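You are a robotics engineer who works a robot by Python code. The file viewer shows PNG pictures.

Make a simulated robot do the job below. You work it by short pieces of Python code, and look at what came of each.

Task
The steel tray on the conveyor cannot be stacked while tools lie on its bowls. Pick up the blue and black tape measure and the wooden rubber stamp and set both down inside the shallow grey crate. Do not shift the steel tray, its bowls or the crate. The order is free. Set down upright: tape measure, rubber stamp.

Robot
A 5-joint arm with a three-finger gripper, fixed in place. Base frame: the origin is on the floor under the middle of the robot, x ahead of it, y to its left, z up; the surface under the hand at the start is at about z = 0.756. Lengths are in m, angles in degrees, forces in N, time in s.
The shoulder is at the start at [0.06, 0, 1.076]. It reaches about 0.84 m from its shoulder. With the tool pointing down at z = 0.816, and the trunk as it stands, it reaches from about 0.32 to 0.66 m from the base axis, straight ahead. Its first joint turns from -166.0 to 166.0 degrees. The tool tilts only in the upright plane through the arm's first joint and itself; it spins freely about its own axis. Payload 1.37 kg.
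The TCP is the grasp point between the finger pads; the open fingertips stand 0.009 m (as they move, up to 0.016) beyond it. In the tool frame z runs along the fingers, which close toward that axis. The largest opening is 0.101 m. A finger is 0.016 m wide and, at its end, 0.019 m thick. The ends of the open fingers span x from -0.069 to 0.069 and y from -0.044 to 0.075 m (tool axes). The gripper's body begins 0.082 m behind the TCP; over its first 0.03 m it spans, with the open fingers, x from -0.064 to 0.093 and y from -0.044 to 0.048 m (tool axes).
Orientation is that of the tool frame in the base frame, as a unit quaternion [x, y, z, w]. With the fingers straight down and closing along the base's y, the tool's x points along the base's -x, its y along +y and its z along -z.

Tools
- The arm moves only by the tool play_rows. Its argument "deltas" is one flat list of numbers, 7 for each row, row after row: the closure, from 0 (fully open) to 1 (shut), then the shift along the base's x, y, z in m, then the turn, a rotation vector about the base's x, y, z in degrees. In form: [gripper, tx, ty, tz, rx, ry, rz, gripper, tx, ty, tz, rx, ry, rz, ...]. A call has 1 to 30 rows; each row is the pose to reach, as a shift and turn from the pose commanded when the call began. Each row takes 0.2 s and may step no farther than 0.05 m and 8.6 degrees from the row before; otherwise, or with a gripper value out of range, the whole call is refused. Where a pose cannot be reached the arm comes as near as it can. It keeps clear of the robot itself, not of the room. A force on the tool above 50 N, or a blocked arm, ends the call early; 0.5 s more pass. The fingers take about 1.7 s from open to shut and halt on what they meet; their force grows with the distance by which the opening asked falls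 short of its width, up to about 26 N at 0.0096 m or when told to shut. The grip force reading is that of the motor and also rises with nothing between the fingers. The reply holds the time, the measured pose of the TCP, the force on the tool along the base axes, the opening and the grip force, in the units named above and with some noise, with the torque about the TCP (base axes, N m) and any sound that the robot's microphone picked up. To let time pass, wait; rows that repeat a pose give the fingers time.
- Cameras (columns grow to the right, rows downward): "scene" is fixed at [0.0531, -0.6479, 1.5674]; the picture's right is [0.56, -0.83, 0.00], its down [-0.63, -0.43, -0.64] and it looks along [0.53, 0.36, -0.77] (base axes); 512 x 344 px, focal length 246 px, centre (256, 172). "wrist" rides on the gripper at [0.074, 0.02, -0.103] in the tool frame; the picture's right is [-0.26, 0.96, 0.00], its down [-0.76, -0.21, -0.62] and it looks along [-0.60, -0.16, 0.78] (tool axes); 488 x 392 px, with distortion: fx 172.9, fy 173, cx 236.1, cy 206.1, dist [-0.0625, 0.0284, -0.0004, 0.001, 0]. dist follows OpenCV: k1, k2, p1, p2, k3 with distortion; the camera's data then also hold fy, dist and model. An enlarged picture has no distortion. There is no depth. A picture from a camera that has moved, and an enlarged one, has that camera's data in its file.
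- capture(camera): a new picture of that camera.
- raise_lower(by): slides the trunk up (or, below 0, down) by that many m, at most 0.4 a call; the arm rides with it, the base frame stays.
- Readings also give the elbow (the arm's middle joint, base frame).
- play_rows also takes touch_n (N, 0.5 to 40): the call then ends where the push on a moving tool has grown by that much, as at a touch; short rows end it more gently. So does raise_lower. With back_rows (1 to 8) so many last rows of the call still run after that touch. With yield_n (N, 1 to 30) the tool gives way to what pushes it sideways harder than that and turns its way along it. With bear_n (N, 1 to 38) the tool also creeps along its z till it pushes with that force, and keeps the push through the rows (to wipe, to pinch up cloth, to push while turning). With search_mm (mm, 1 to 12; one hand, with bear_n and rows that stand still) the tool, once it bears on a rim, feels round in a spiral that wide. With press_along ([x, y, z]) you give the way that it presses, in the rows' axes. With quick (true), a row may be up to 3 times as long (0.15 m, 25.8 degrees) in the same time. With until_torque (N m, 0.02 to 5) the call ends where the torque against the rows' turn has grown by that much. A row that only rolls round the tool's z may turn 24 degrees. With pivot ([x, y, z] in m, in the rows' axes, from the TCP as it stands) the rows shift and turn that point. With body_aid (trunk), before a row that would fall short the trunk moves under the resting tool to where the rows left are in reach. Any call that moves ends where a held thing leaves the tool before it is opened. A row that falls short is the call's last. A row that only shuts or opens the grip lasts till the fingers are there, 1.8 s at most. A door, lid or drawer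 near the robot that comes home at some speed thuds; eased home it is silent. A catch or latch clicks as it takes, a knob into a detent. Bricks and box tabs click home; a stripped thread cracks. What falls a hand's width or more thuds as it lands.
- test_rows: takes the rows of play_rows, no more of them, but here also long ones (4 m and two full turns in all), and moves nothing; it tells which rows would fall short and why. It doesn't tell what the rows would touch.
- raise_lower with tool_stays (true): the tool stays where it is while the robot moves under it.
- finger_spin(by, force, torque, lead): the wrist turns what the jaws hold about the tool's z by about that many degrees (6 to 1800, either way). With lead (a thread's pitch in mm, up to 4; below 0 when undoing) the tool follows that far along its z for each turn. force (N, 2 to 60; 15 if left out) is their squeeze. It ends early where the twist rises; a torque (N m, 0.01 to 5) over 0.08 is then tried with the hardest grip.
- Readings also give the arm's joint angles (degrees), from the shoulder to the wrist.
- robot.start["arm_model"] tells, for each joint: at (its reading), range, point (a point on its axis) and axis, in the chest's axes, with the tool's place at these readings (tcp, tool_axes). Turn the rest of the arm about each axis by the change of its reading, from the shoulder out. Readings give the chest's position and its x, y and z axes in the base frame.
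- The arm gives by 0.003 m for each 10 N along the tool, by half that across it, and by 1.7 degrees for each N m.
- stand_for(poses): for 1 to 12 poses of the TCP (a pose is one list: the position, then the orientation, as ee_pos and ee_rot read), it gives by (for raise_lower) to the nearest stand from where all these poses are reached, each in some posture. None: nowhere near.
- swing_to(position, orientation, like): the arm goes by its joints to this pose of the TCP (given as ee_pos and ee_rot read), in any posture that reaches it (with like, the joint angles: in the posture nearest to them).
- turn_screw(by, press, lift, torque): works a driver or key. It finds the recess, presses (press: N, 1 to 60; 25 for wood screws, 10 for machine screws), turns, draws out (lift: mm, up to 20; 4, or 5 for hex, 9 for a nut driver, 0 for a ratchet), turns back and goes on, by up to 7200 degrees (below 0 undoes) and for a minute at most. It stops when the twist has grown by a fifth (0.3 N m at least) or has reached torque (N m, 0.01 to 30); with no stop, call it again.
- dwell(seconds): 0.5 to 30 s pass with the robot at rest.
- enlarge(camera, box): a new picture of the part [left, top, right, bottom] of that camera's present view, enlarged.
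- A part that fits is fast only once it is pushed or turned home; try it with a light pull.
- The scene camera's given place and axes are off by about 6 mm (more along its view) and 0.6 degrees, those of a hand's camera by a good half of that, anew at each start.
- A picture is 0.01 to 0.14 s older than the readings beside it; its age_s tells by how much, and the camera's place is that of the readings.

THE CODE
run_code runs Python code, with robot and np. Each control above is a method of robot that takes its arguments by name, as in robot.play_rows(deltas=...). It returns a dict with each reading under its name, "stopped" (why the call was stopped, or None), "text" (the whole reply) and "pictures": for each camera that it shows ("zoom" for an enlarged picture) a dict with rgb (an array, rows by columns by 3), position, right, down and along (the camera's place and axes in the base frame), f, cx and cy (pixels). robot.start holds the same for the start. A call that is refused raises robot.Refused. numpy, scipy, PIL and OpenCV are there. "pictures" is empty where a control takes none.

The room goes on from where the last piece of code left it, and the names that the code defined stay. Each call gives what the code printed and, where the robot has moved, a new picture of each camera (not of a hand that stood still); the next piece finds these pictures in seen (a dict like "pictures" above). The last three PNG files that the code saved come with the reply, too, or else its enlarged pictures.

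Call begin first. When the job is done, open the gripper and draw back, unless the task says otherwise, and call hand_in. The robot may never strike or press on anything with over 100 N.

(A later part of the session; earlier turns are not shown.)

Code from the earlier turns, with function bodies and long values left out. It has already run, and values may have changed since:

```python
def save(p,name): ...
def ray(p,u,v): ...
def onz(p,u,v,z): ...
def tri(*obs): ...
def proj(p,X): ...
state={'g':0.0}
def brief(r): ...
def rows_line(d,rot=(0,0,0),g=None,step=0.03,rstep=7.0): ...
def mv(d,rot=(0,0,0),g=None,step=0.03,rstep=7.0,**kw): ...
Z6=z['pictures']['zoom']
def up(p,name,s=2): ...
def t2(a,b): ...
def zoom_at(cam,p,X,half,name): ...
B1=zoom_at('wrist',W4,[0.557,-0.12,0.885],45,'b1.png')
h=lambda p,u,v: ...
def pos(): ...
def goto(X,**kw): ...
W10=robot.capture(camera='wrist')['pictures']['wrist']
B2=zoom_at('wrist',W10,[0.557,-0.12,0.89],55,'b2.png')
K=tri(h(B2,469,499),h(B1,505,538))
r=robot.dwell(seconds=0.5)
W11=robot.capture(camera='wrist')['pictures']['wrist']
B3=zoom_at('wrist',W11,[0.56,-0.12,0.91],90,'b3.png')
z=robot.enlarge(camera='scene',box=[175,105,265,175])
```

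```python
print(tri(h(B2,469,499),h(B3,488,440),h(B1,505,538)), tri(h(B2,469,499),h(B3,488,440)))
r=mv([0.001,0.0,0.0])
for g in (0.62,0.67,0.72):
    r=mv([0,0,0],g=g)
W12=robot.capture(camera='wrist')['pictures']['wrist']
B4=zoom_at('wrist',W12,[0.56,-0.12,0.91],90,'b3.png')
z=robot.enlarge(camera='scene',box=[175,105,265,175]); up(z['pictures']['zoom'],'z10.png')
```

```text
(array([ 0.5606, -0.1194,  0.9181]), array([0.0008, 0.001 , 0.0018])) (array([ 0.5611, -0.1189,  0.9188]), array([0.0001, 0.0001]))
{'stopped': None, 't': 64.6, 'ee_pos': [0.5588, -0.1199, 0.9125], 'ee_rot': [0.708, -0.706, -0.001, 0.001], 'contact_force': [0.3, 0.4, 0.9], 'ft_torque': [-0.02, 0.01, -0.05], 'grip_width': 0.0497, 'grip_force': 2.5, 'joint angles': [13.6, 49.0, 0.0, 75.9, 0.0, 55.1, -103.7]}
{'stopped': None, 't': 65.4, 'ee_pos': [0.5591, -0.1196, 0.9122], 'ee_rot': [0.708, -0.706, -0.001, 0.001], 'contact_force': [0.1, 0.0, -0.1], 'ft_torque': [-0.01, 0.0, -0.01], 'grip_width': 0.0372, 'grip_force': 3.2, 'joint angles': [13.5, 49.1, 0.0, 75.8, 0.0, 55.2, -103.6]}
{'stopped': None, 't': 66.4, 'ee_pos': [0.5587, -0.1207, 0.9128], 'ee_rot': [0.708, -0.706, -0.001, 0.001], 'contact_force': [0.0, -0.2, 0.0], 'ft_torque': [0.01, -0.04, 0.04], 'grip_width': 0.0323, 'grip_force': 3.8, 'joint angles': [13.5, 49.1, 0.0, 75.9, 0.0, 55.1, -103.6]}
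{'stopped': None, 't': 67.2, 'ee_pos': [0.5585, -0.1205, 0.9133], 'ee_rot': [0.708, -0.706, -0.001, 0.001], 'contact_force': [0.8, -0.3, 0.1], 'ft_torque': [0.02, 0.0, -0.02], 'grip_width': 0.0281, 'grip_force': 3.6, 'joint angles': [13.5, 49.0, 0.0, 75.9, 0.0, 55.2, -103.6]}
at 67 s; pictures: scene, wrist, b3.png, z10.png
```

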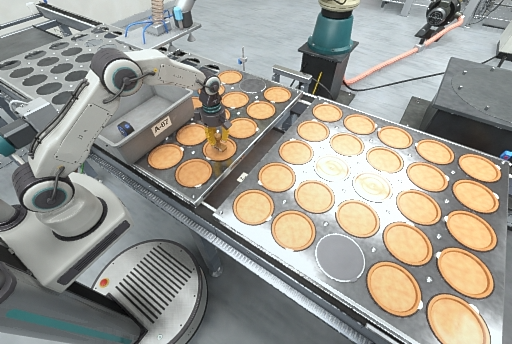

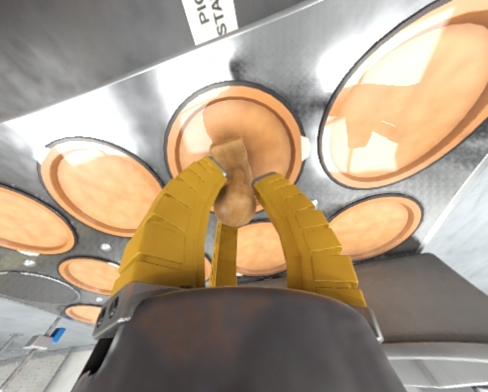

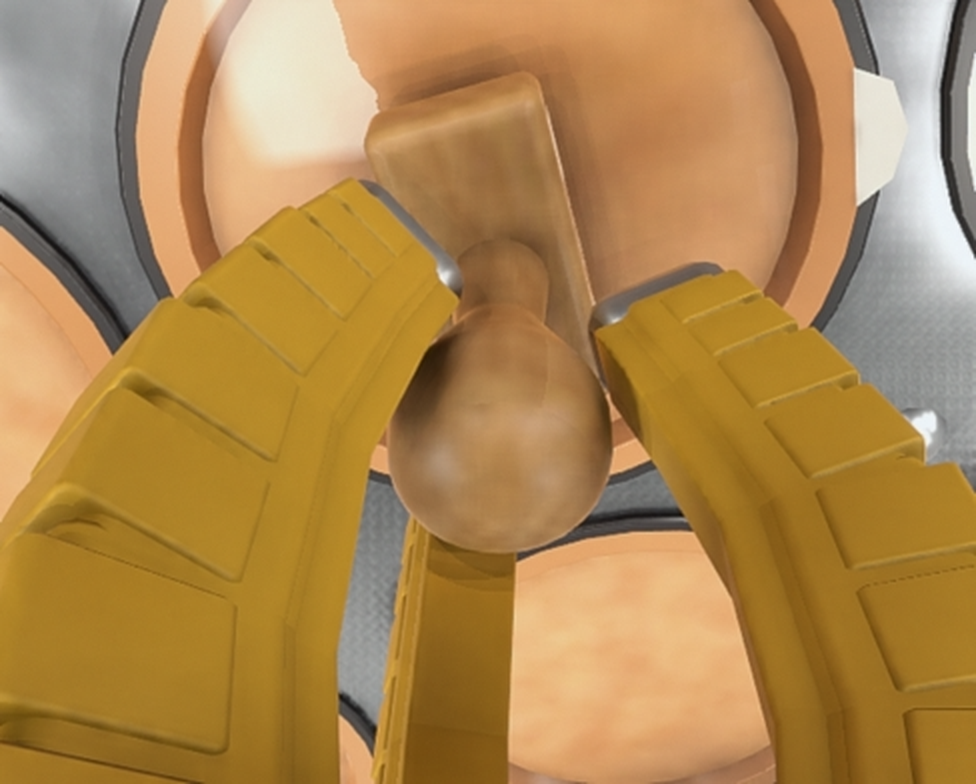

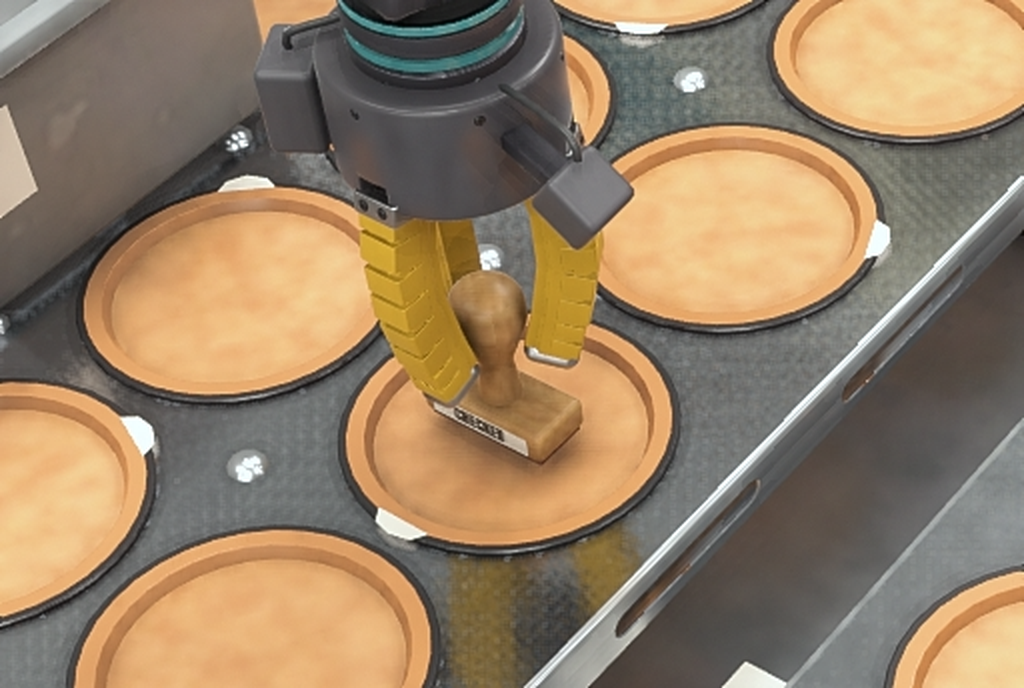

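```python
r=mv([0.0012,0.0005,0.0])
for g in (0.76,0.80,0.84):
    r=mv([0,0,0],g=g)
    if r['grip_force']>15: break
W12=robot.capture(camera='wrist')['pictures']['wrist']
B4=zoom_at('wrist',W12,[0.56,-0.12,0.91],90,'b3.png')
z=robot.enlarge(camera='scene',box=[175,105,265,175]); up(z['pictures']['zoom'],'z10.png')
```

```text
{'stopped': None, 't': 67.9, 'ee_pos': [0.5602, -0.1186, 0.9122], 'ee_rot': [0.707, -0.707, -0.002, 0.001], 'contact_force': [0.1, 0.2, 0.3], 'ft_torque': [-0.03, 0.0, -0.02], 'grip_width': 0.0281, 'grip_force': 3.5, 'joint angles': [13.5, 49.3, 0.0, 75.4, 0.0, 55.4, -103.6]}
{'stopped': None, 't': 68.6, 'ee_pos': [0.5597, -0.1188, 0.9121], 'ee_rot': [0.707, -0.707, -0.001, 0.0], 'contact_force': [-0.4, 0.1, -0.2], 'ft_torque': [0.0, -0.04, 0.01], 'grip_width': 0.0236, 'grip_force': 3.7, 'joint angles': [13.5, 49.2, 0.0, 75.6, 0.0, 55.3, -103.6]}
{'stopped': None, 't': 69.2, 'ee_pos': [0.56, -0.1185, 0.9118], 'ee_rot': [0.707, -0.707, -0.002, 0.001], 'contact_force': [-0.1, 0.2, 0.0], 'ft_torque': [0.0, -0.03, 0.03], 'grip_width': 0.022, 'grip_force': 11.2, 'joint angles': [13.4, 49.3, 0.0, 75.5, 0.0, 55.3, -103.6]}
{'stopped': None, 't': 70.0, 'ee_pos': [0.5604, -0.1181, 0.9124], 'ee_rot': [0.707, -0.707, -0.002, 0.001], 'contact_force': [-1.3, 0.3, 0.4], 'ft_torque': [-0.01, -0.01, -0.02], 'grip_width': 0.0215, 'grip_force': 19.6, 'joint angles': [13.4, 49.3, 0.0, 75.4, 0.0, 55.5, -103.5]}
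at 70 s; pictures: scene, wrist, b3.png, z10.png
```

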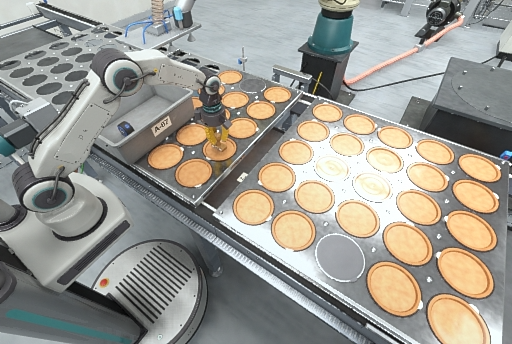

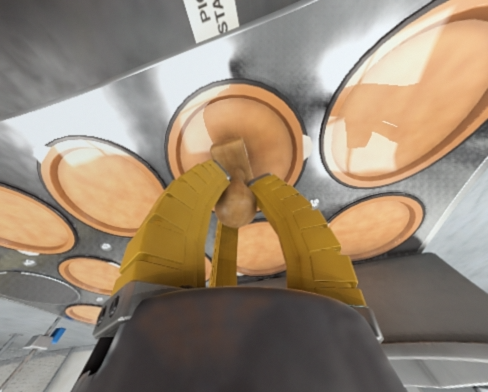

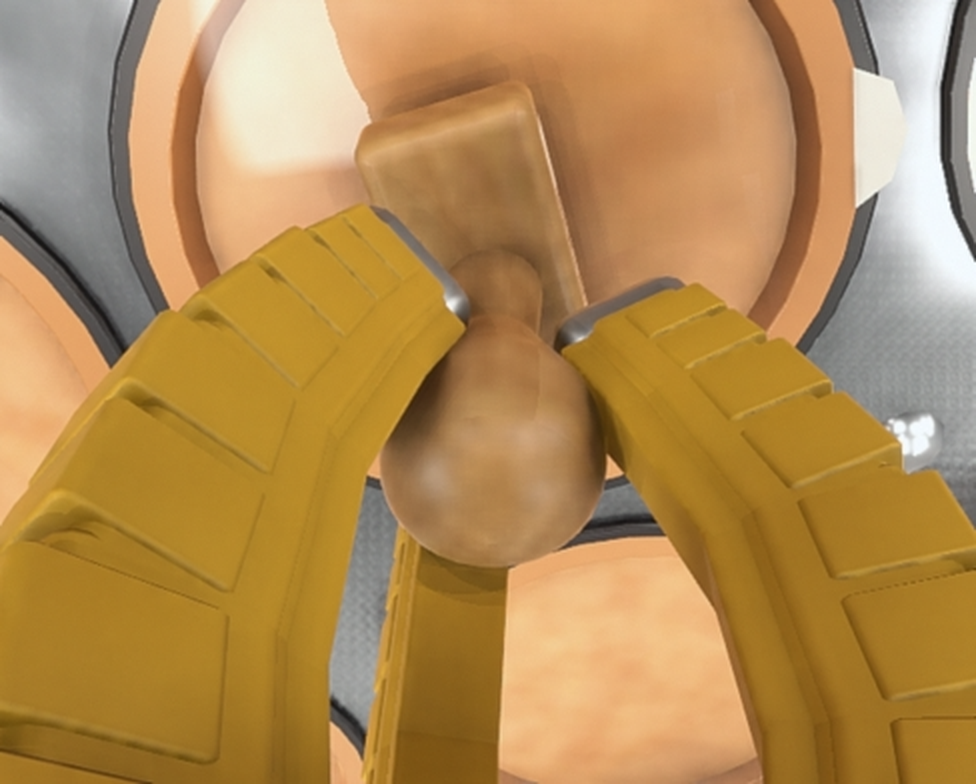

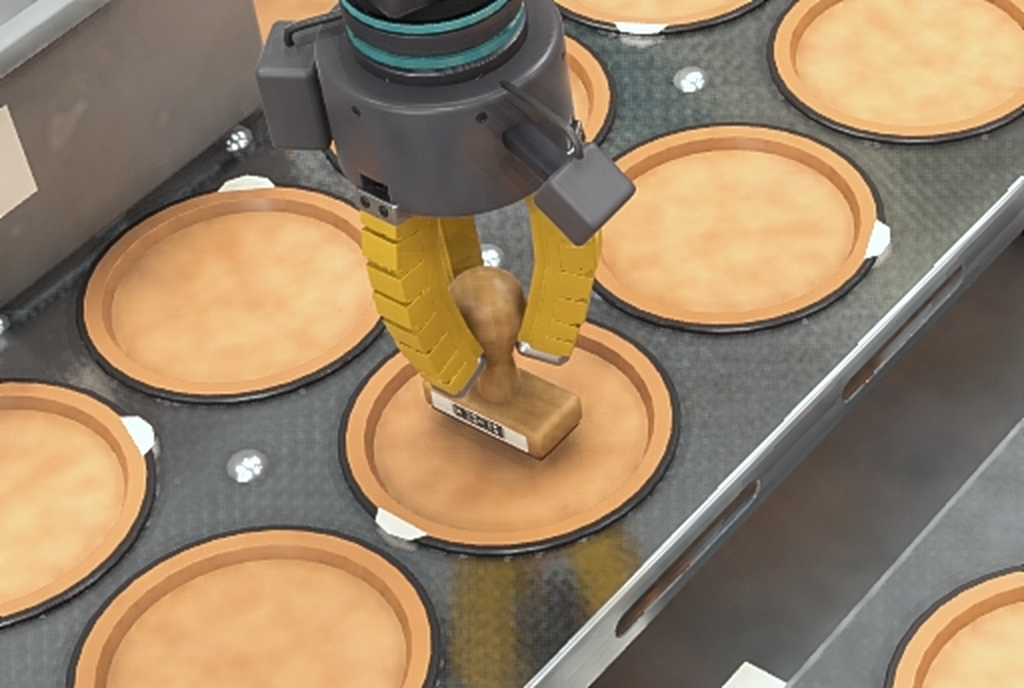

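```python
r=mv([0,0,0.03],step=0.006)
r=robot.dwell(seconds=0.8); brief(r); state['r']=r
W13=robot.capture(camera='wrist')['pictures']['wrist']
B5=zoom_at('wrist',W13,pos()+[0,0,-0.002],90,'b3.png')
z=robot.enlarge(camera='scene',box=[175,105,265,175]); up(z['pictures']['zoom'],'z10.png')
```

```text
{'stopped': None, 't': 71.5, 'ee_pos': [0.5607, -0.119, 0.9439], 'ee_rot': [0.707, -0.707, -0.002, 0.001], 'contact_force': [-0.2, 0.0, -0.2], 'ft_torque': [-0.01, -0.01, 0.01], 'grip_width': 0.079, 'grip_force': 2.4, 'joint angles': [13.4, 46.9, 0.0, 73.5, 0.0, 59.8, -103.5]}
{'stopped': None, 't': 72.7, 'ee_pos': [0.5608, -0.1188, 0.9439], 'ee_rot': [0.707, -0.707, -0.002, 0.001], 'contact_force': [-0.7, 0.1, 1.0], 'ft_torque': [-0.03, 0.01, 0.01], 'grip_width': 0.0156, 'grip_force': 4.3, 'joint angles': [13.4, 46.9, 0.0, 73.5, 0.0, 59.8, -103.5]}
at 73 s; pictures: scene, wrist, b3.png, z10.png
```

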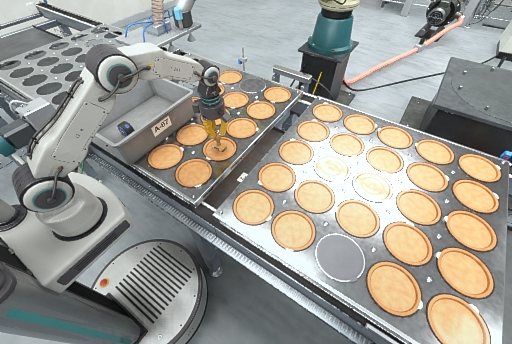

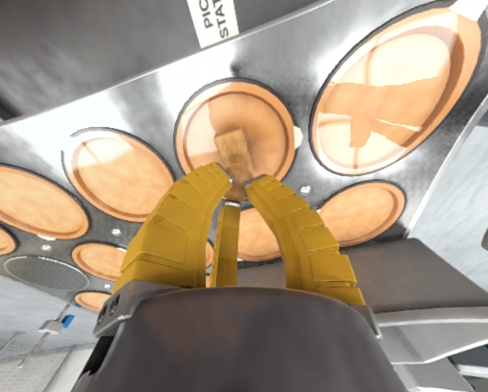

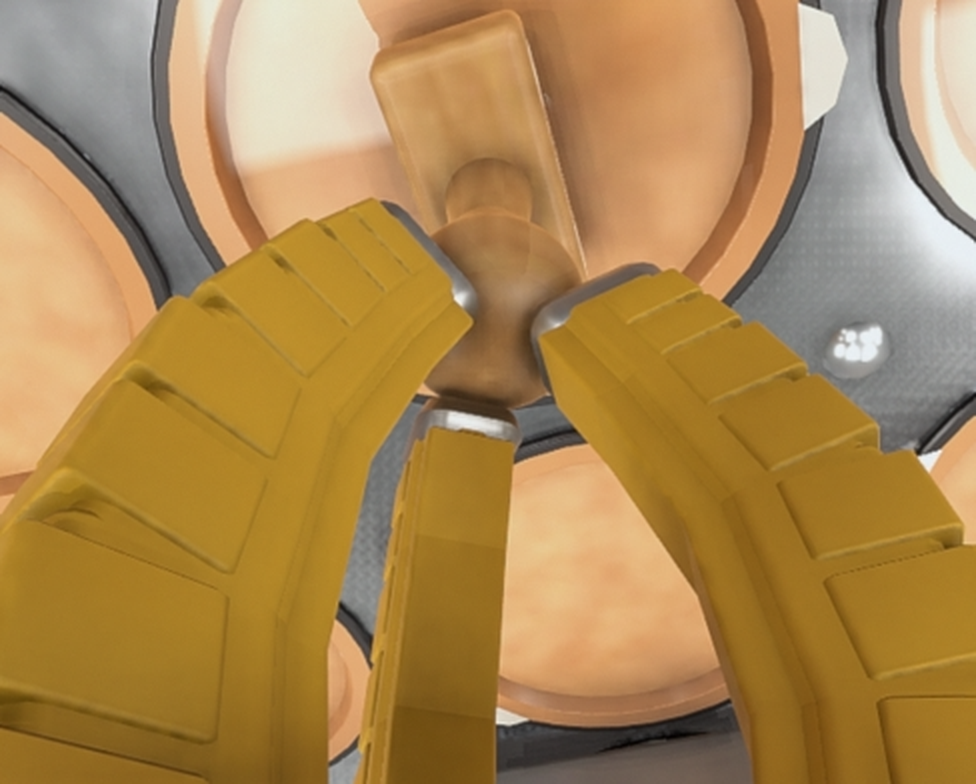

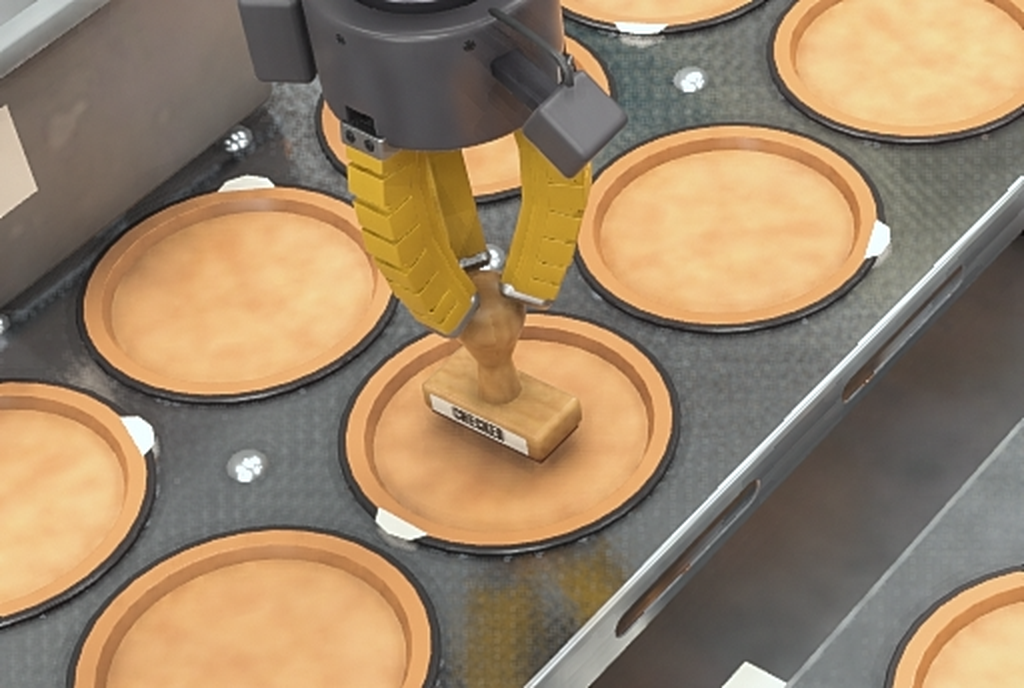

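```python
print(state['g'], rows_line([0,0,0.03],step=0.006))
print(r['text'])
```

```text
0.84 [0.84, 0.0, 0.0, 0.006, 0.0, 0.0, 0.0, 0.84, 0.0, 0.0, 0.012, 0.0, 0.0, 0.0, 0.84, 0.0, 0.0, 0.018, 0.0, 0.0, 0.0, 0.84, 0.0, 0.0, 0.024, 0.0, 0.0, 0.0, 0.84, 0.0, 0.0, 0.03, 0.0, 0.0, 0.0]
t: 72.7
ee_pos: [0.5608, -0.1188, 0.9439]
ee_rot: [0.707, -0.707, -0.002, 0.001]
contact_force: [-0.7, 0.1, 1.0]
mean force: [-0.02, 0.0, -0.02]
ft_torque: [-0.03, 0.01, 0.01]
grip_width: 0.0156
grip_force: 4.3
joint angles: [13.4, 46.9, 0.0, 73.5, 0.0, 59.8, -103.5]
elbow: [0.3262, -0.0611, 1.283]
trunk travel left (down, up): [-0.475, 0.115]
chest position: [0.0005, 0.0004, 1.0765]
chest axes: [[1.0, 0.0, -0.0003], [0.0, 1.0, -0.0004], [0.0003, 0.0004, 1.0]]
at 73 s; pictures: none, as the robot has not moved
```

```python
log=[]
def mv(d,rot=(0,0,0),g=None,step=0.03,rstep=7.0,**kw):
    if g is not None: state['g']=g
    r=robot.play_rows(deltas=rows_line(d,rot,g,step,rstep),**kw); brief(r); state['r']=r; log.append(r['text'])
    known=('t:','ee_','contact_force','mean force','ft_torque','grip_','joint','elbow','trunk','chest')
    ex=[l for l in r['text'].splitlines() if not l.startswith(known)]
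    if ex: print('   EXTRA:',ex)
    return r
r=mv([0,0,0.03],step=0.006)
r=mv([0,0,0.02],step=0.004)
r=mv([0,0,-0.02],step=0.004)
r=mv([0,0,0],g=0.3)
W14=robot.capture(camera='wrist')['pictures']['wrist']
B6=zoom_at('wrist',W14,[0.56,-0.12,0.90],60,'b3.png')
print(proj(B6,[0.5606,-0.1194,0.9181])*2)
```

```text
{'stopped': 'stopped in row 2: the held thing left the tool; the commanded pose is now the measured one', 't': 73.3, 'ee_pos': [0.5604, -0.1189, 0.9439], 'ee_rot': [0.707, -0.707, -0.002, 0.001], 'contact_force': [0.5, 0.5, -0.6], 'ft_torque': [-0.01, -0.03, -0.02], 'grip_width': 0.0156, 'grip_force': 4.5, 'joint angles': [13.4, 46.8, 0.0, 73.6, 0.0, 59.8, -103.5]}
   EXTRA: ['stopped in row 2: the held thing left the tool; the commanded pose is now the measured one']
{'stopped': None, 't': 74.6, 'ee_pos': [0.5596, -0.1174, 0.964], 'ee_rot': [0.707, -0.707, -0.001, 0.0], 'contact_force': [0.2, 0.0, 0.5], 'ft_torque': [0.02, 0.0, 0.02], 'grip_width': 0.0156, 'grip_force': 3.6, 'joint angles': [13.3, 45.1, 0.0, 72.5, 0.0, 62.6, -103.4]}
{'stopped': None, 't': 75.9, 'ee_pos': [0.5609, -0.1189, 0.9426], 'ee_rot': [0.707, -0.707, -0.002, 0.001], 'contact_force': [0.1, -0.1, 0.2], 'ft_torque': [-0.02, 0.02, 0.01], 'grip_width': 0.0156, 'grip_force': 4.0, 'joint angles': [13.4, 46.9, 0.0, 73.4, 0.0, 59.9, -103.5]}
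{'stopped': None, 't': 77.1, 'ee_pos': [0.5596, -0.1182, 0.9448], 'ee_rot': [0.707, -0.707, -0.002, 0.002], 'contact_force': [0.1, 0.0, 0.0], 'ft_torque': [-0.02, 0.0, 0.0], 'grip_width': 0.0696, 'grip_force': 2.4, 'joint angles': [13.4, 46.8, 0.0, 73.6, 0.0, 59.9, -103.5]}
[485.0468 483.2824]
at 77 s; pictures: scene, wrist, b3.png
```

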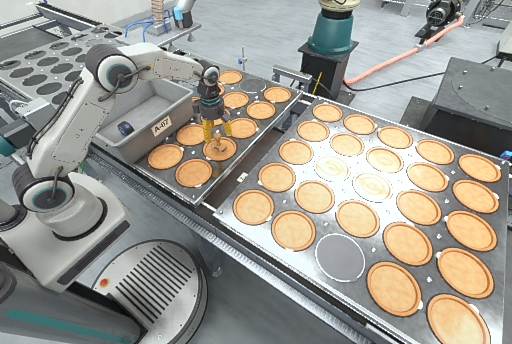

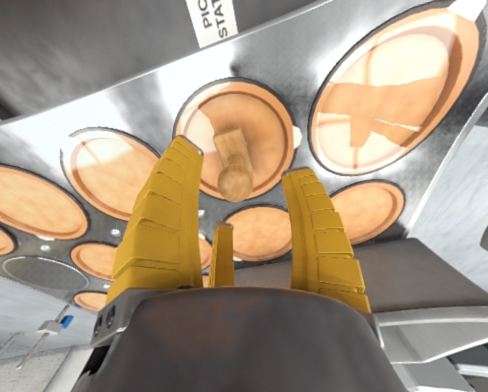

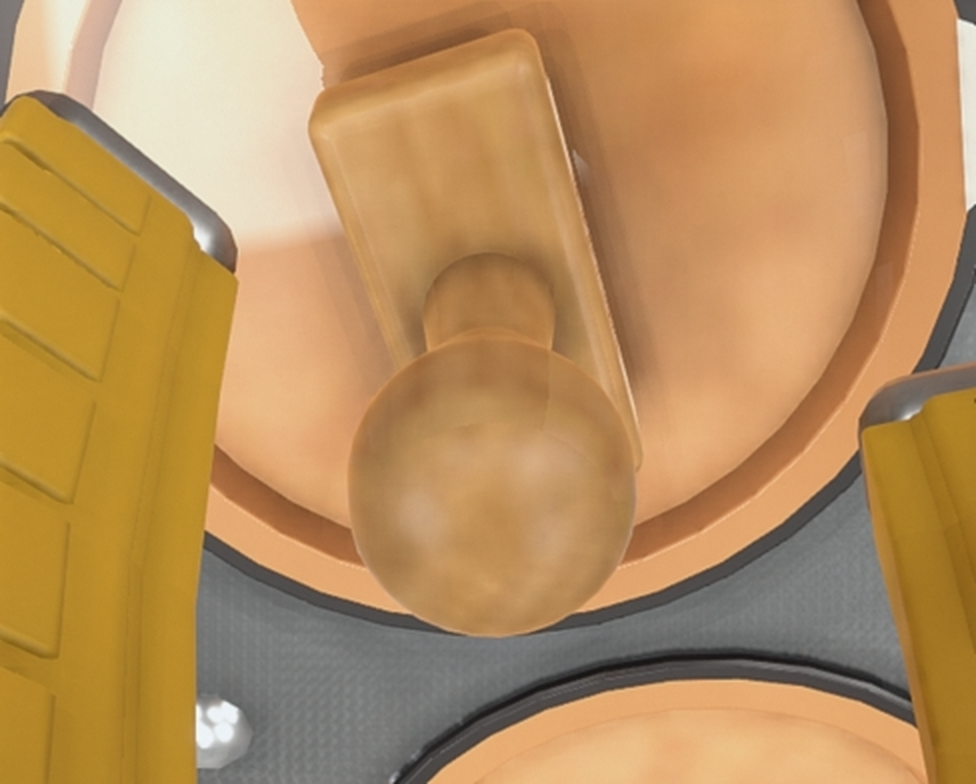

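```python
r=goto([0.560,-0.119,0.9135],step=0.008,touch_n=5)
r=mv([0,0,0],g=0.6)
e=np.array([0.560,-0.119,0.9135])-pos()
if np.linalg.norm(e)>0.0015: r=mv(e*0.7)
for g in (0.70,0.76,0.80,0.85):
    r=mv([0,0,0],g=g)
r=robot.dwell(seconds=1.5); brief(r); state['r']=r
r=mv([0,0,0.004],step=0.002)
r=robot.dwell(seconds=1.5); brief(r); state['r']=r
W13=robot.capture(camera='wrist')['pictures']['wrist']
B5=zoom_at('wrist',W13,pos()+[0,0,-0.002],90,'b3.png')
z=robot.enlarge(camera='scene',box=[175,105,265,175]); up(z['pictures']['zoom'],'z10.png')
```

```text
{'stopped': None, 't': 78.9, 'ee_pos': [0.5604, -0.1197, 0.9118], 'ee_rot': [0.707, -0.707, -0.002, 0.002], 'contact_force': [-0.2, -0.2, -0.6], 'ft_torque': [0.02, 0.0, 0.02], 'grip_width': 0.0696, 'grip_force': 2.4, 'joint angles': [13.5, 49.6, 0.0, 75.3, 0.0, 55.4, -103.6]}
{'stopped': None, 't': 79.8, 'ee_pos': [0.5607, -0.1193, 0.9116], 'ee_rot': [0.707, -0.707, -0.002, 0.002], 'contact_force': [0.3, -0.5, -0.3], 'ft_torque': [-0.01, 0.01, 0.01], 'grip_width': 0.0402, 'grip_force': 3.0, 'joint angles': [13.5, 49.6, 0.0, 75.2, 0.0, 55.4, -103.6]}
{'stopped': None, 't': 80.3, 'ee_pos': [0.5604, -0.1206, 0.9132], 'ee_rot': [0.707, -0.707, -0.002, 0.002], 'contact_force': [0.3, -0.3, 0.3], 'ft_torque': [-0.01, -0.02, 0.02], 'grip_width': 0.0402, 'grip_force': 3.1, 'joint angles': [13.5, 49.4, 0.0, 75.3, 0.0, 55.5, -103.6]}
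{'stopped': None, 't': 81.1, 'ee_pos': [0.5608, -0.1203, 0.913], 'ee_rot': [0.707, -0.707, -0.002, 0.002], 'contact_force': [0.3, 0.2, -0.2], 'ft_torque': [0.0, -0.01, 0.02], 'grip_width': 0.0292, 'grip_force': 3.8, 'joint angles': [13.5, 49.5, 0.0, 75.2, 0.0, 55.6, -103.6]}
{'stopped': None, 't': 81.9, 'ee_pos': [0.5606, -0.1201, 0.9136], 'ee_rot': [0.707, -0.707, -0.003, 0.001], 'contact_force': [0.0, 0.0, -0.5], 'ft_torque': [0.01, -0.05, -0.01], 'grip_width': 0.0241, 'grip_force': 4.1, 'joint angles': [13.5, 49.4, 0.0, 75.3, 0.0, 55.7, -103.6]}
{'stopped': None, 't': 82.7, 'ee_pos': [0.5601, -0.1203, 0.9132], 'ee_rot': [0.707, -0.707, -0.003, 0.001], 'contact_force': [-0.2, 0.8, -0.2], 'ft_torque': [-0.03, 0.02, -0.02], 'grip_width': 0.022, 'grip_force': 9.3, 'joint angles': [13.5, 49.3, 0.0, 75.4, 0.0, 55.5, -103.6]}
{'stopped': None, 't': 83.5, 'ee_pos': [0.5606, -0.119, 0.912], 'ee_rot': [0.707, -0.707, -0.003, 0.001], 'contact_force': [0.0, -0.8, -1.0], 'ft_torque': [-0.03, 0.01, -0.02], 'grip_width': 0.0211, 'grip_force': 24.0, 'joint angles': [13.5, 49.4, 0.0, 75.3, 0.0, 55.6, -103.6]}
{'stopped': None, 't': 85.0, 'ee_pos': [0.5606, -0.119, 0.912], 'ee_rot': [0.707, -0.707, -0.003, 0.001], 'contact_force': [-0.5, 0.6, -0.4], 'ft_torque': [-0.04, 0.01, -0.03], 'grip_width': 0.0211, 'grip_force': 23.9, 'joint angles': [13.5, 49.4, 0.0, 75.3, 0.0, 55.6, -103.6]}
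{'stopped': None, 't': 85.9, 'ee_pos': [0.5607, -0.1188, 0.9179], 'ee_rot': [0.707, -0.707, -0.003, 0.001], 'contact_force': [-0.2, 0.4, -0.3], 'ft_torque': [-0.03, 0.02, 0.01], 'grip_width': 0.0211, 'grip_force': 23.9, 'joint angles': [13.4, 49.2, 0.0, 74.7, 0.0, 56.4, -103.5]}
{'stopped': None, 't': 87.4, 'ee_pos': [0.5606, -0.1189, 0.9176], 'ee_rot': [0.707, -0.707, -0.003, 0.001], 'contact_force': [-0.2, -0.3, -0.9], 'ft_torque': [-0.02, 0.02, -0.01], 'grip_width': 0.0211, 'grip_force': 24.0, 'joint angles': [13.4, 49.2, 0.0, 74.7, 0.0, 56.4, -103.6]}
at 87 s; pictures: scene, wrist, b3.png, z10.png
```

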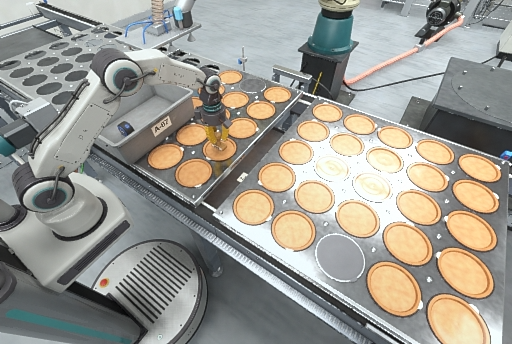

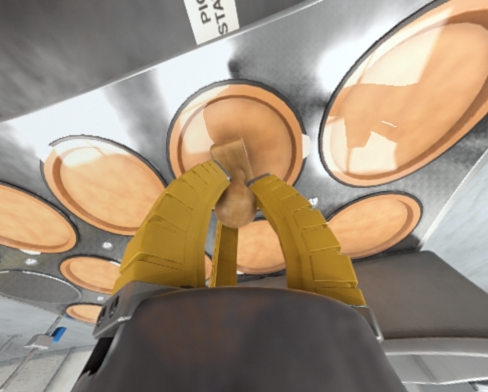

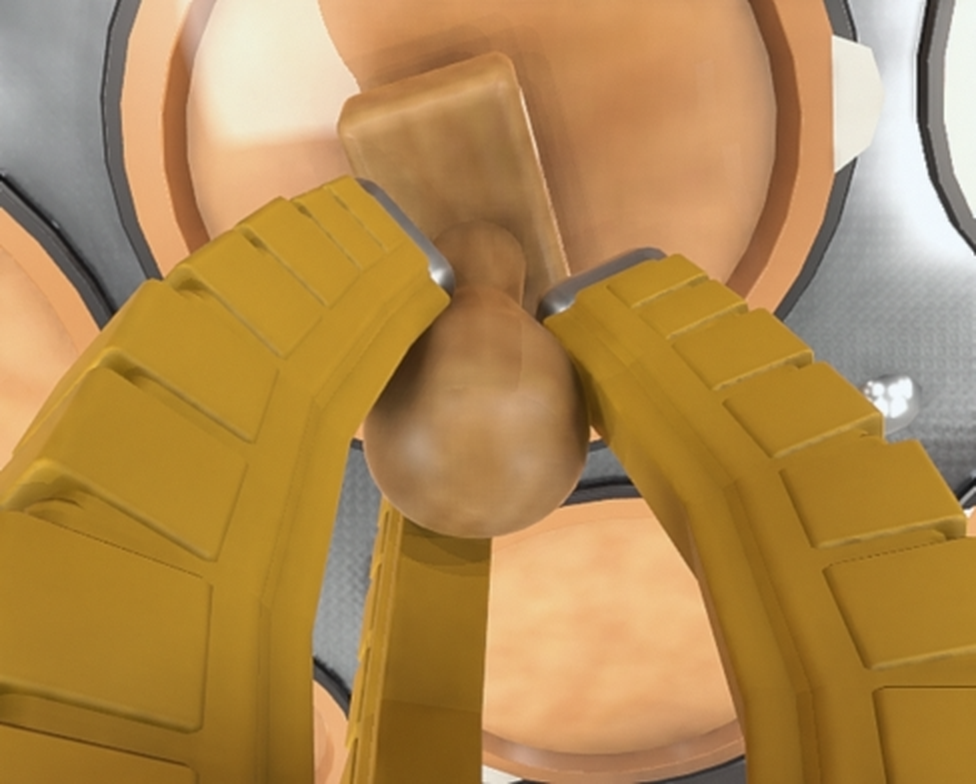

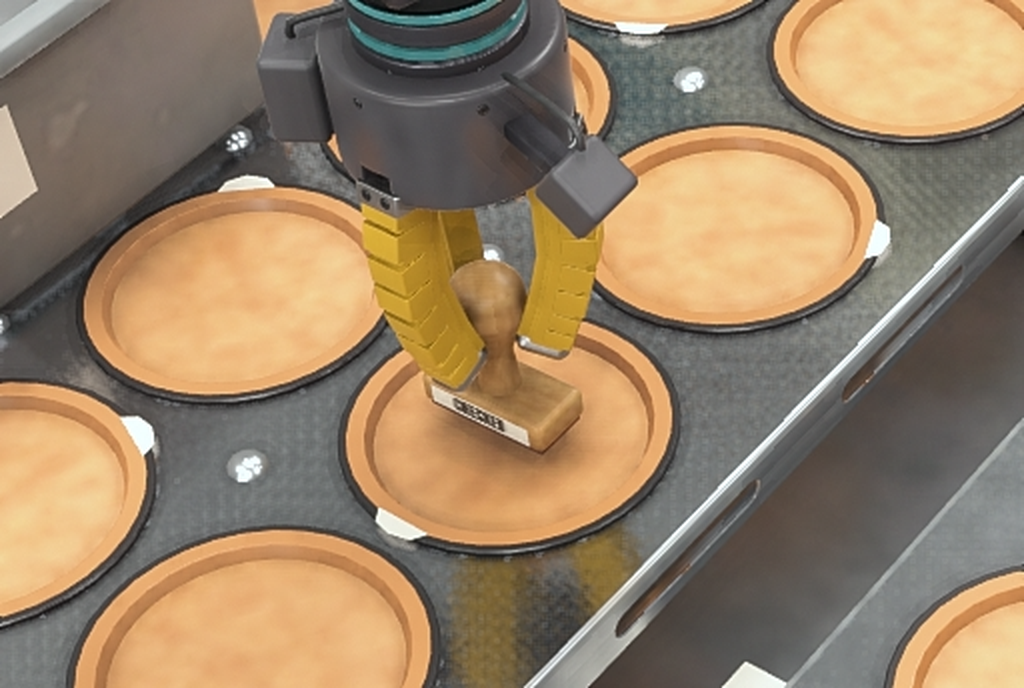

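```python
def held(r): return r['stopped'] is None and 0.019<r['grip_width']<0.024 and r['grip_force']>15
for dz,st in ((0.008,0.004),(0.02,0.006),(0.05,0.012),(0.075,0.02)):
    r=mv([0,0,dz],step=st)
    if not held(r): print('LOST'); break
z=robot.enlarge(camera='scene',box=[150,50,290,175]); up(z['pictures']['zoom'],'z10.png')
```

```text
{'stopped': None, 't': 88.0, 'ee_pos': [0.5605, -0.1194, 0.9253], 'ee_rot': [0.707, -0.707, -0.003, 0.001], 'contact_force': [-0.4, 0.7, -0.4], 'ft_torque': [0.03, -0.02, 0.0], 'grip_width': 0.0211, 'grip_force': 24.0, 'joint angles': [13.4, 48.5, 0.0, 74.3, 0.0, 57.5, -103.6]}
{'stopped': None, 't': 89.2, 'ee_pos': [0.5617, -0.1184, 0.9465], 'ee_rot': [0.707, -0.707, -0.003, 0.001], 'contact_force': [0.0, 0.4, -0.8], 'ft_torque': [0.06, -0.02, 0.01], 'grip_width': 0.0211, 'grip_force': 24.1, 'joint angles': [13.4, 46.8, 0.0, 73.0, 0.0, 60.5, -103.5]}
{'stopped': None, 't': 90.6, 'ee_pos': [0.5601, -0.1185, 0.9969], 'ee_rot': [0.707, -0.707, -0.002, 0.002], 'contact_force': [-0.2, -0.5, -1.0], 'ft_torque': [0.02, -0.01, 0.01], 'grip_width': 0.0211, 'grip_force': 23.8, 'joint angles': [13.3, 43.5, 0.0, 68.2, 0.0, 68.6, -103.4]}
{'stopped': None, 't': 91.8, 'ee_pos': [0.5608, -0.1196, 1.0715], 'ee_rot': [0.707, -0.707, -0.003, 0.001], 'contact_force': [-0.1, -0.4, -0.9], 'ft_torque': [-0.02, -0.01, -0.02], 'grip_width': 0.0211, 'grip_force': 24.3, 'joint angles': [13.4, 41.6, 0.0, 55.8, 0.0, 83.0, -103.5]}
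at 92 s; pictures: scene, wrist, z10.png
```

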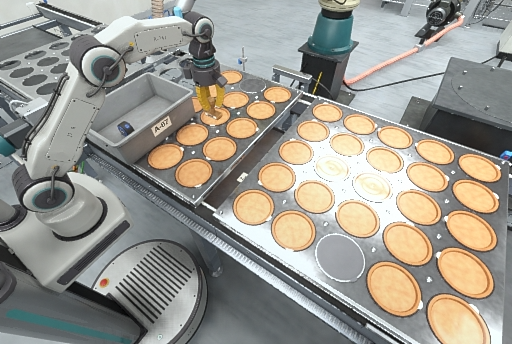

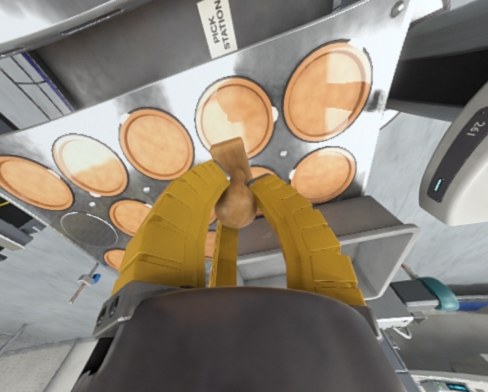

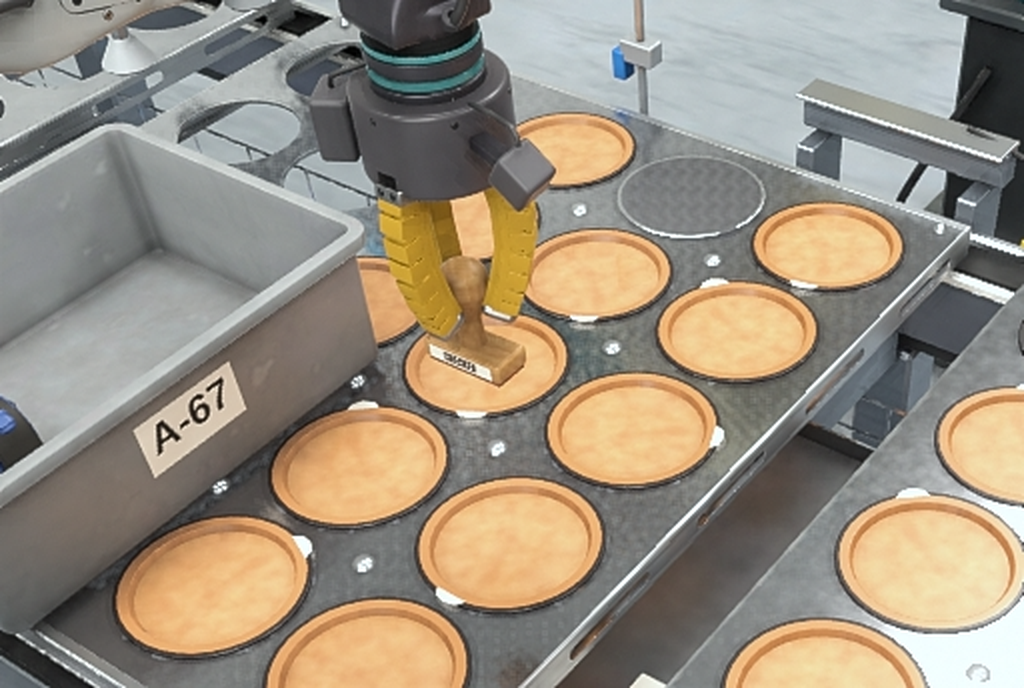

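```python
print('cup',t2((850,452),(760,465)),'plate corner',t2((850,487),(747,505)))
d=np.array([0.54,0.24,1.0715])-pos()
t=robot.test_rows(deltas=[0.85,*map(float,d),0,0,0, 0.85,float(d[0]),float(d[1]),-0.16,0,0,0])['text'];print(t)
cup=t2((850,452),(760,465))[0]
if 'every row' in t and np.linalg.norm(cup[:2]-[0.54,0.24])>0.25:
    r=goto([0.54,0.24,1.0715],step=0.022)
    z=robot.enlarge(camera='scene',box=[55,30,215,155]); up(z['pictures']['zoom'],'z10.png')
```

```text
cup (array([0.7976, 0.5344, 0.9398]), array([0.001, 0.001])) plate corner (array([0.7651, 0.4674, 1.0136]), array([0.0016, 0.0016]))
every row is in reach
{'stopped': None, 't': 95.9, 'ee_pos': [0.5395, 0.2423, 1.0703], 'ee_rot': [0.709, -0.706, 0.0, 0.003], 'contact_force': [-0.3, 0.0, -0.7], 'ft_torque': [0.01, 0.02, 0.0], 'grip_width': 0.0211, 'grip_force': 23.6, 'joint angles': [-26.6, 47.5, 0.0, 44.2, 0.0, 88.6, -63.5]}
at 96 s; pictures: scene, wrist, z10.png
```

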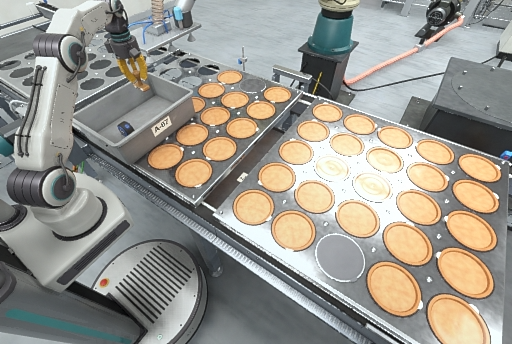

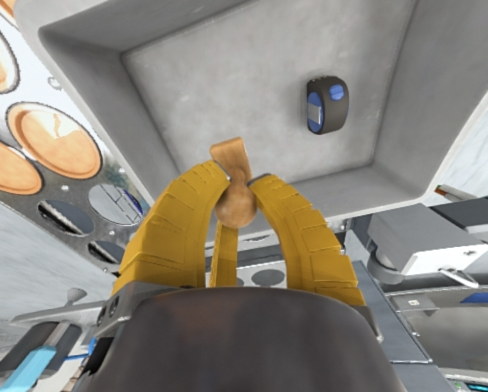

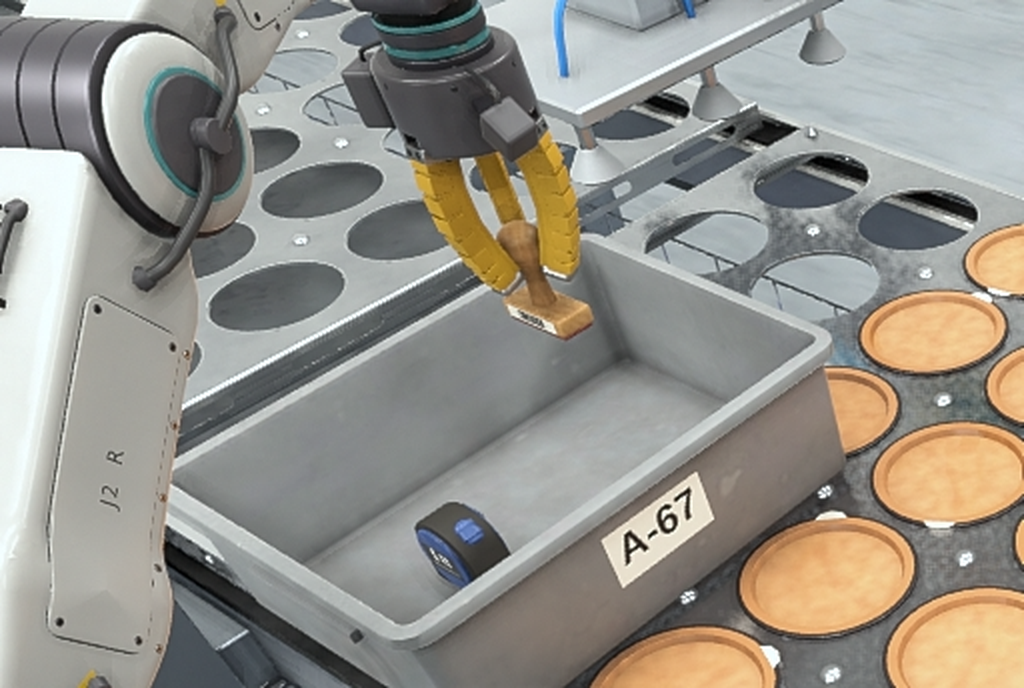

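```python
r=goto([0.54,0.24,0.935],step=0.015,touch_n=6)
if held(r):
    r=mv([0,0,-0.026],step=0.001,touch_n=2.5)
    r=robot.dwell(seconds=0.8); brief(r); state['r']=r; print([l for l in r['text'].splitlines() if 'mean' in l])
W15=robot.capture(camera='wrist')['pictures']['wrist']
B7=zoom_at('wrist',W15,pos()+[0,0,-0.002],90,'b3.png')
z=robot.enlarge(camera='scene',box=[105,75,195,145]); up(z['pictures']['zoom'],'z10.png')
```

```text
{'stopped': None, 't': 101.7, 'ee_pos': [0.5402, 0.2369, 0.934], 'ee_rot': [0.709, -0.706, 0.0, 0.003], 'contact_force': [0.6, -0.5, -0.7], 'ft_torque': [0.01, 0.04, 0.0], 'grip_width': 0.0211, 'grip_force': 23.7, 'joint angles': [-26.1, 51.6, 0.0, 65.5, 0.0, 63.2, -64.0]}
{'stopped': "stopped in row 18: the force on the tool changed by as much as was asked; the commanded pose now lies on the row's line, as far along as the tool got", 't': 105.8, 'ee_pos': [0.5407, 0.2379, 0.9194], 'ee_rot': [0.709, -0.706, 0.0, 0.002], 'contact_force': [1.2, -0.1, 0.9], 'ft_torque': [0.01, 0.0, -0.01], 'grip_width': 0.0211, 'grip_force': 23.5, 'joint angles': [-26.2, 52.6, 0.0, 66.7, 0.0, 60.9, -63.9]}
   EXTRA: ["stopped in row 18: the force on the tool changed by as much as was asked; the commanded pose now lies on the row's line, as far along as the tool got"]
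{'stopped': None, 't': 106.6, 'ee_pos': [0.5403, 0.2382, 0.9194], 'ee_rot': [0.709, -0.706, 0.0, 0.002], 'contact_force': [0.0, 0.5, 0.3], 'ft_torque': [0.03, -0.02, 0.0], 'grip_width': 0.0211, 'grip_force': 23.5, 'joint angles': [-26.3, 52.5, 0.0, 66.9, 0.0, 60.8, -63.8]}
['mean force: [0.25, -0.32, 0.03]']
at 107 s; pictures: scene, wrist, b3.png, z10.png
```

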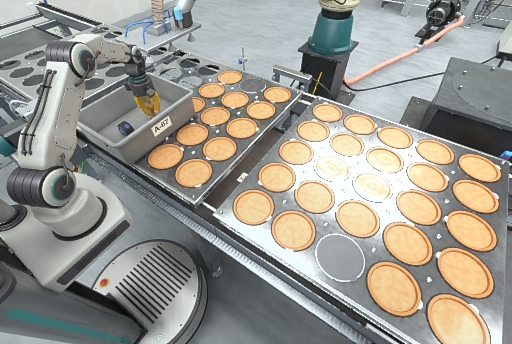

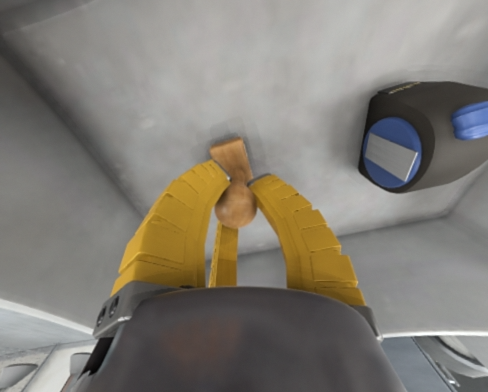

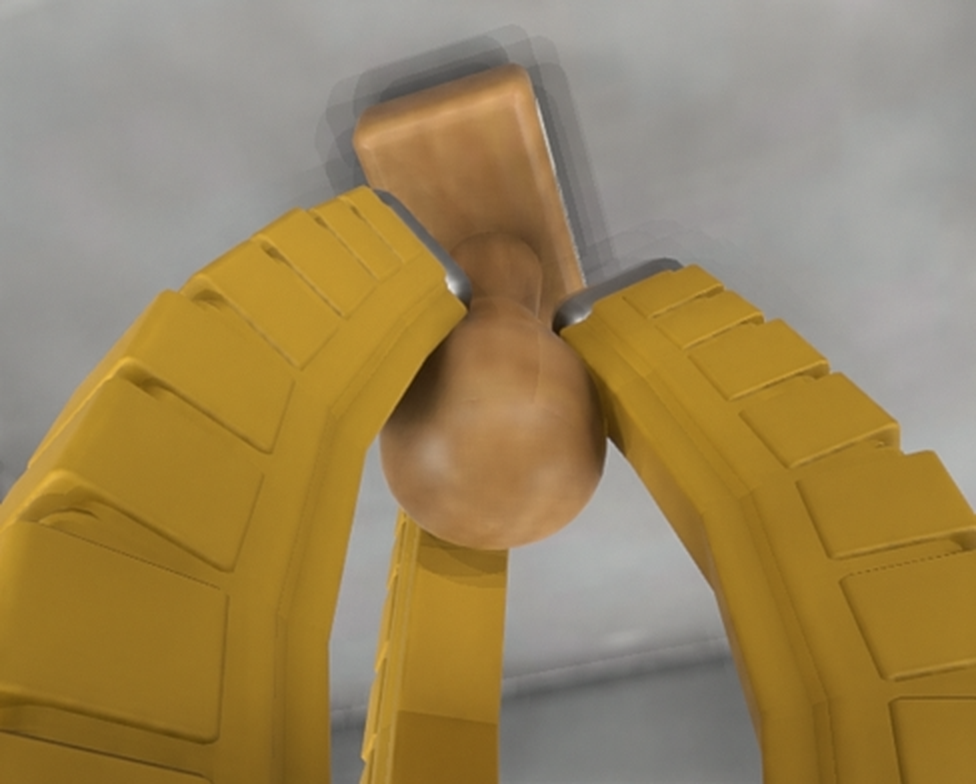

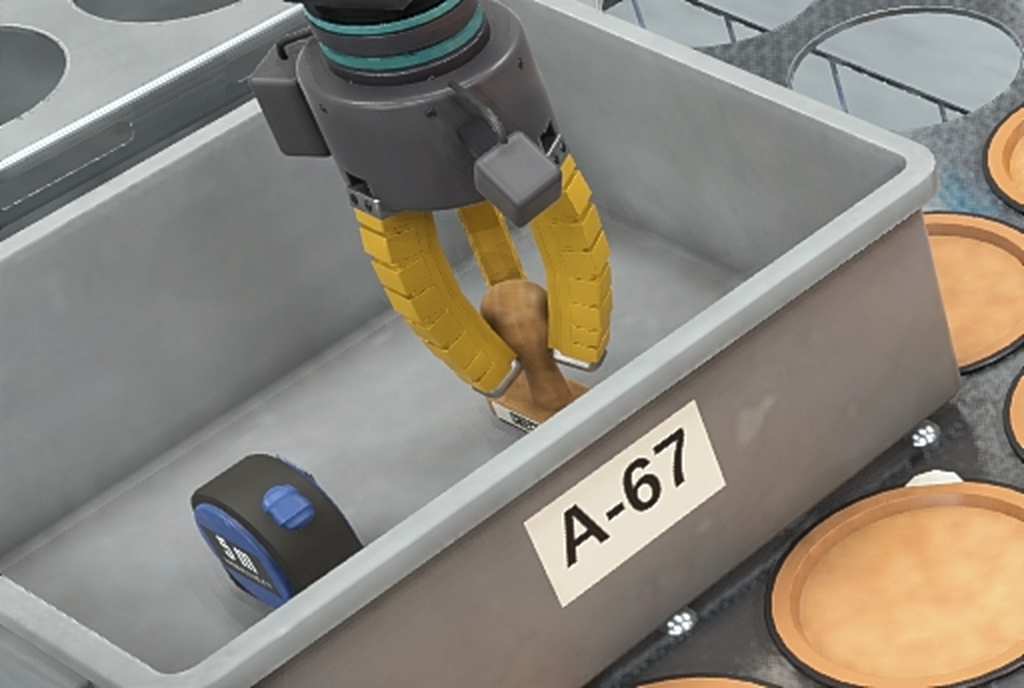

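```python
r=mv([0,0,-0.0007])
r=robot.dwell(seconds=0.8); brief(r); state['r']=r; print([l for l in r['text'].splitlines() if 'mean' in l])
for g in (0.80,0.76,0.72,0.66,0.55,0.3):
    r=mv([0,0,0],g=g)
W15=robot.capture(camera='wrist')['pictures']['wrist']
B7=zoom_at('wrist',W15,pos()+[0,0,-0.002],90,'b3.png')
z=robot.enlarge(camera='scene',box=[105,75,195,145]); up(z['pictures']['zoom'],'z10.png')
```

```text
{'stopped': None, 't': 107.2, 'ee_pos': [0.5409, 0.2384, 0.9193], 'ee_rot': [0.709, -0.706, 0.0, 0.002], 'contact_force': [0.2, 0.0, 0.5], 'ft_torque': [0.02, -0.01, -0.02], 'grip_width': 0.0211, 'grip_force': 24.1, 'joint angles': [-26.3, 52.7, 0.0, 66.5, 0.0, 61.0, -63.9]}
{'stopped': None, 't': 108.0, 'ee_pos': [0.541, 0.2383, 0.9193], 'ee_rot': [0.709, -0.706, 0.0, 0.002], 'contact_force': [-0.9, 0.9, 0.8], 'ft_torque': [0.05, 0.01, -0.02], 'grip_width': 0.0211, 'grip_force': 24.6, 'joint angles': [-26.2, 52.7, 0.0, 66.5, 0.0, 61.0, -63.9]}
['mean force: [0.15, 0.32, 0.88]']
{'stopped': None, 't': 108.6, 'ee_pos': [0.5409, 0.2379, 0.9192], 'ee_rot': [0.709, -0.706, 0.0, 0.002], 'contact_force': [-0.2, 0.1, 1.4], 'ft_torque': [-0.02, -0.04, 0.01], 'grip_width': 0.0222, 'grip_force': 8.6, 'joint angles': [-26.2, 52.7, 0.0, 66.6, 0.0, 60.9, -63.9]}
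{'stopped': None, 't': 109.6, 'ee_pos': [0.5408, 0.2372, 0.9188], 'ee_rot': [0.709, -0.706, 0.0, 0.003], 'contact_force': [-0.3, 0.1, 0.0], 'ft_torque': [0.05, 0.0, -0.02], 'grip_width': 0.0231, 'grip_force': 3.6, 'joint angles': [-26.3, 52.8, 0.0, 66.4, 0.0, 61.1, -63.8]}
{'stopped': None, 't': 110.4, 'ee_pos': [0.5404, 0.237, 0.9186], 'ee_rot': [0.708, -0.706, -0.001, 0.002], 'contact_force': [-0.1, 0.7, 0.3], 'ft_torque': [0.06, 0.05, -0.02], 'grip_width': 0.0276, 'grip_force': 3.4, 'joint angles': [-26.3, 52.5, 0.0, 67.1, 0.0, 60.5, -63.9]}
{'stopped': None, 't': 111.2, 'ee_pos': [0.5404, 0.2374, 0.9184], 'ee_rot': [0.708, -0.706, -0.001, 0.002], 'contact_force': [-0.9, 0.6, 0.4], 'ft_torque': [0.0, -0.03, 0.02], 'grip_width': 0.0332, 'grip_force': 3.3, 'joint angles': [-26.3, 52.6, 0.0, 66.9, 0.0, 60.6, -63.8]}
{'stopped': None, 't': 112.0, 'ee_pos': [0.5405, 0.237, 0.919], 'ee_rot': [0.708, -0.706, -0.001, 0.004], 'contact_force': [-0.1, -0.1, 0.2], 'ft_torque': [-0.02, -0.04, 0.03], 'grip_width': 0.0445, 'grip_force': 2.8, 'joint angles': [-26.2, 52.6, 0.0, 66.9, 0.0, 60.7, -63.9]}
{'stopped': None, 't': 112.6, 'ee_pos': [0.5407, 0.2372, 0.9186], 'ee_rot': [0.708, -0.706, -0.001, 0.004], 'contact_force': [0.0, 0.2, -0.2], 'ft_torque': [0.0, -0.02, -0.01], 'grip_width': 0.0693, 'grip_force': 2.1, 'joint angles': [-26.2, 52.6, 0.0, 67.0, 0.0, 60.7, -63.9]}
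at 113 s; pictures: scene, wrist, b3.png, z10.png
```

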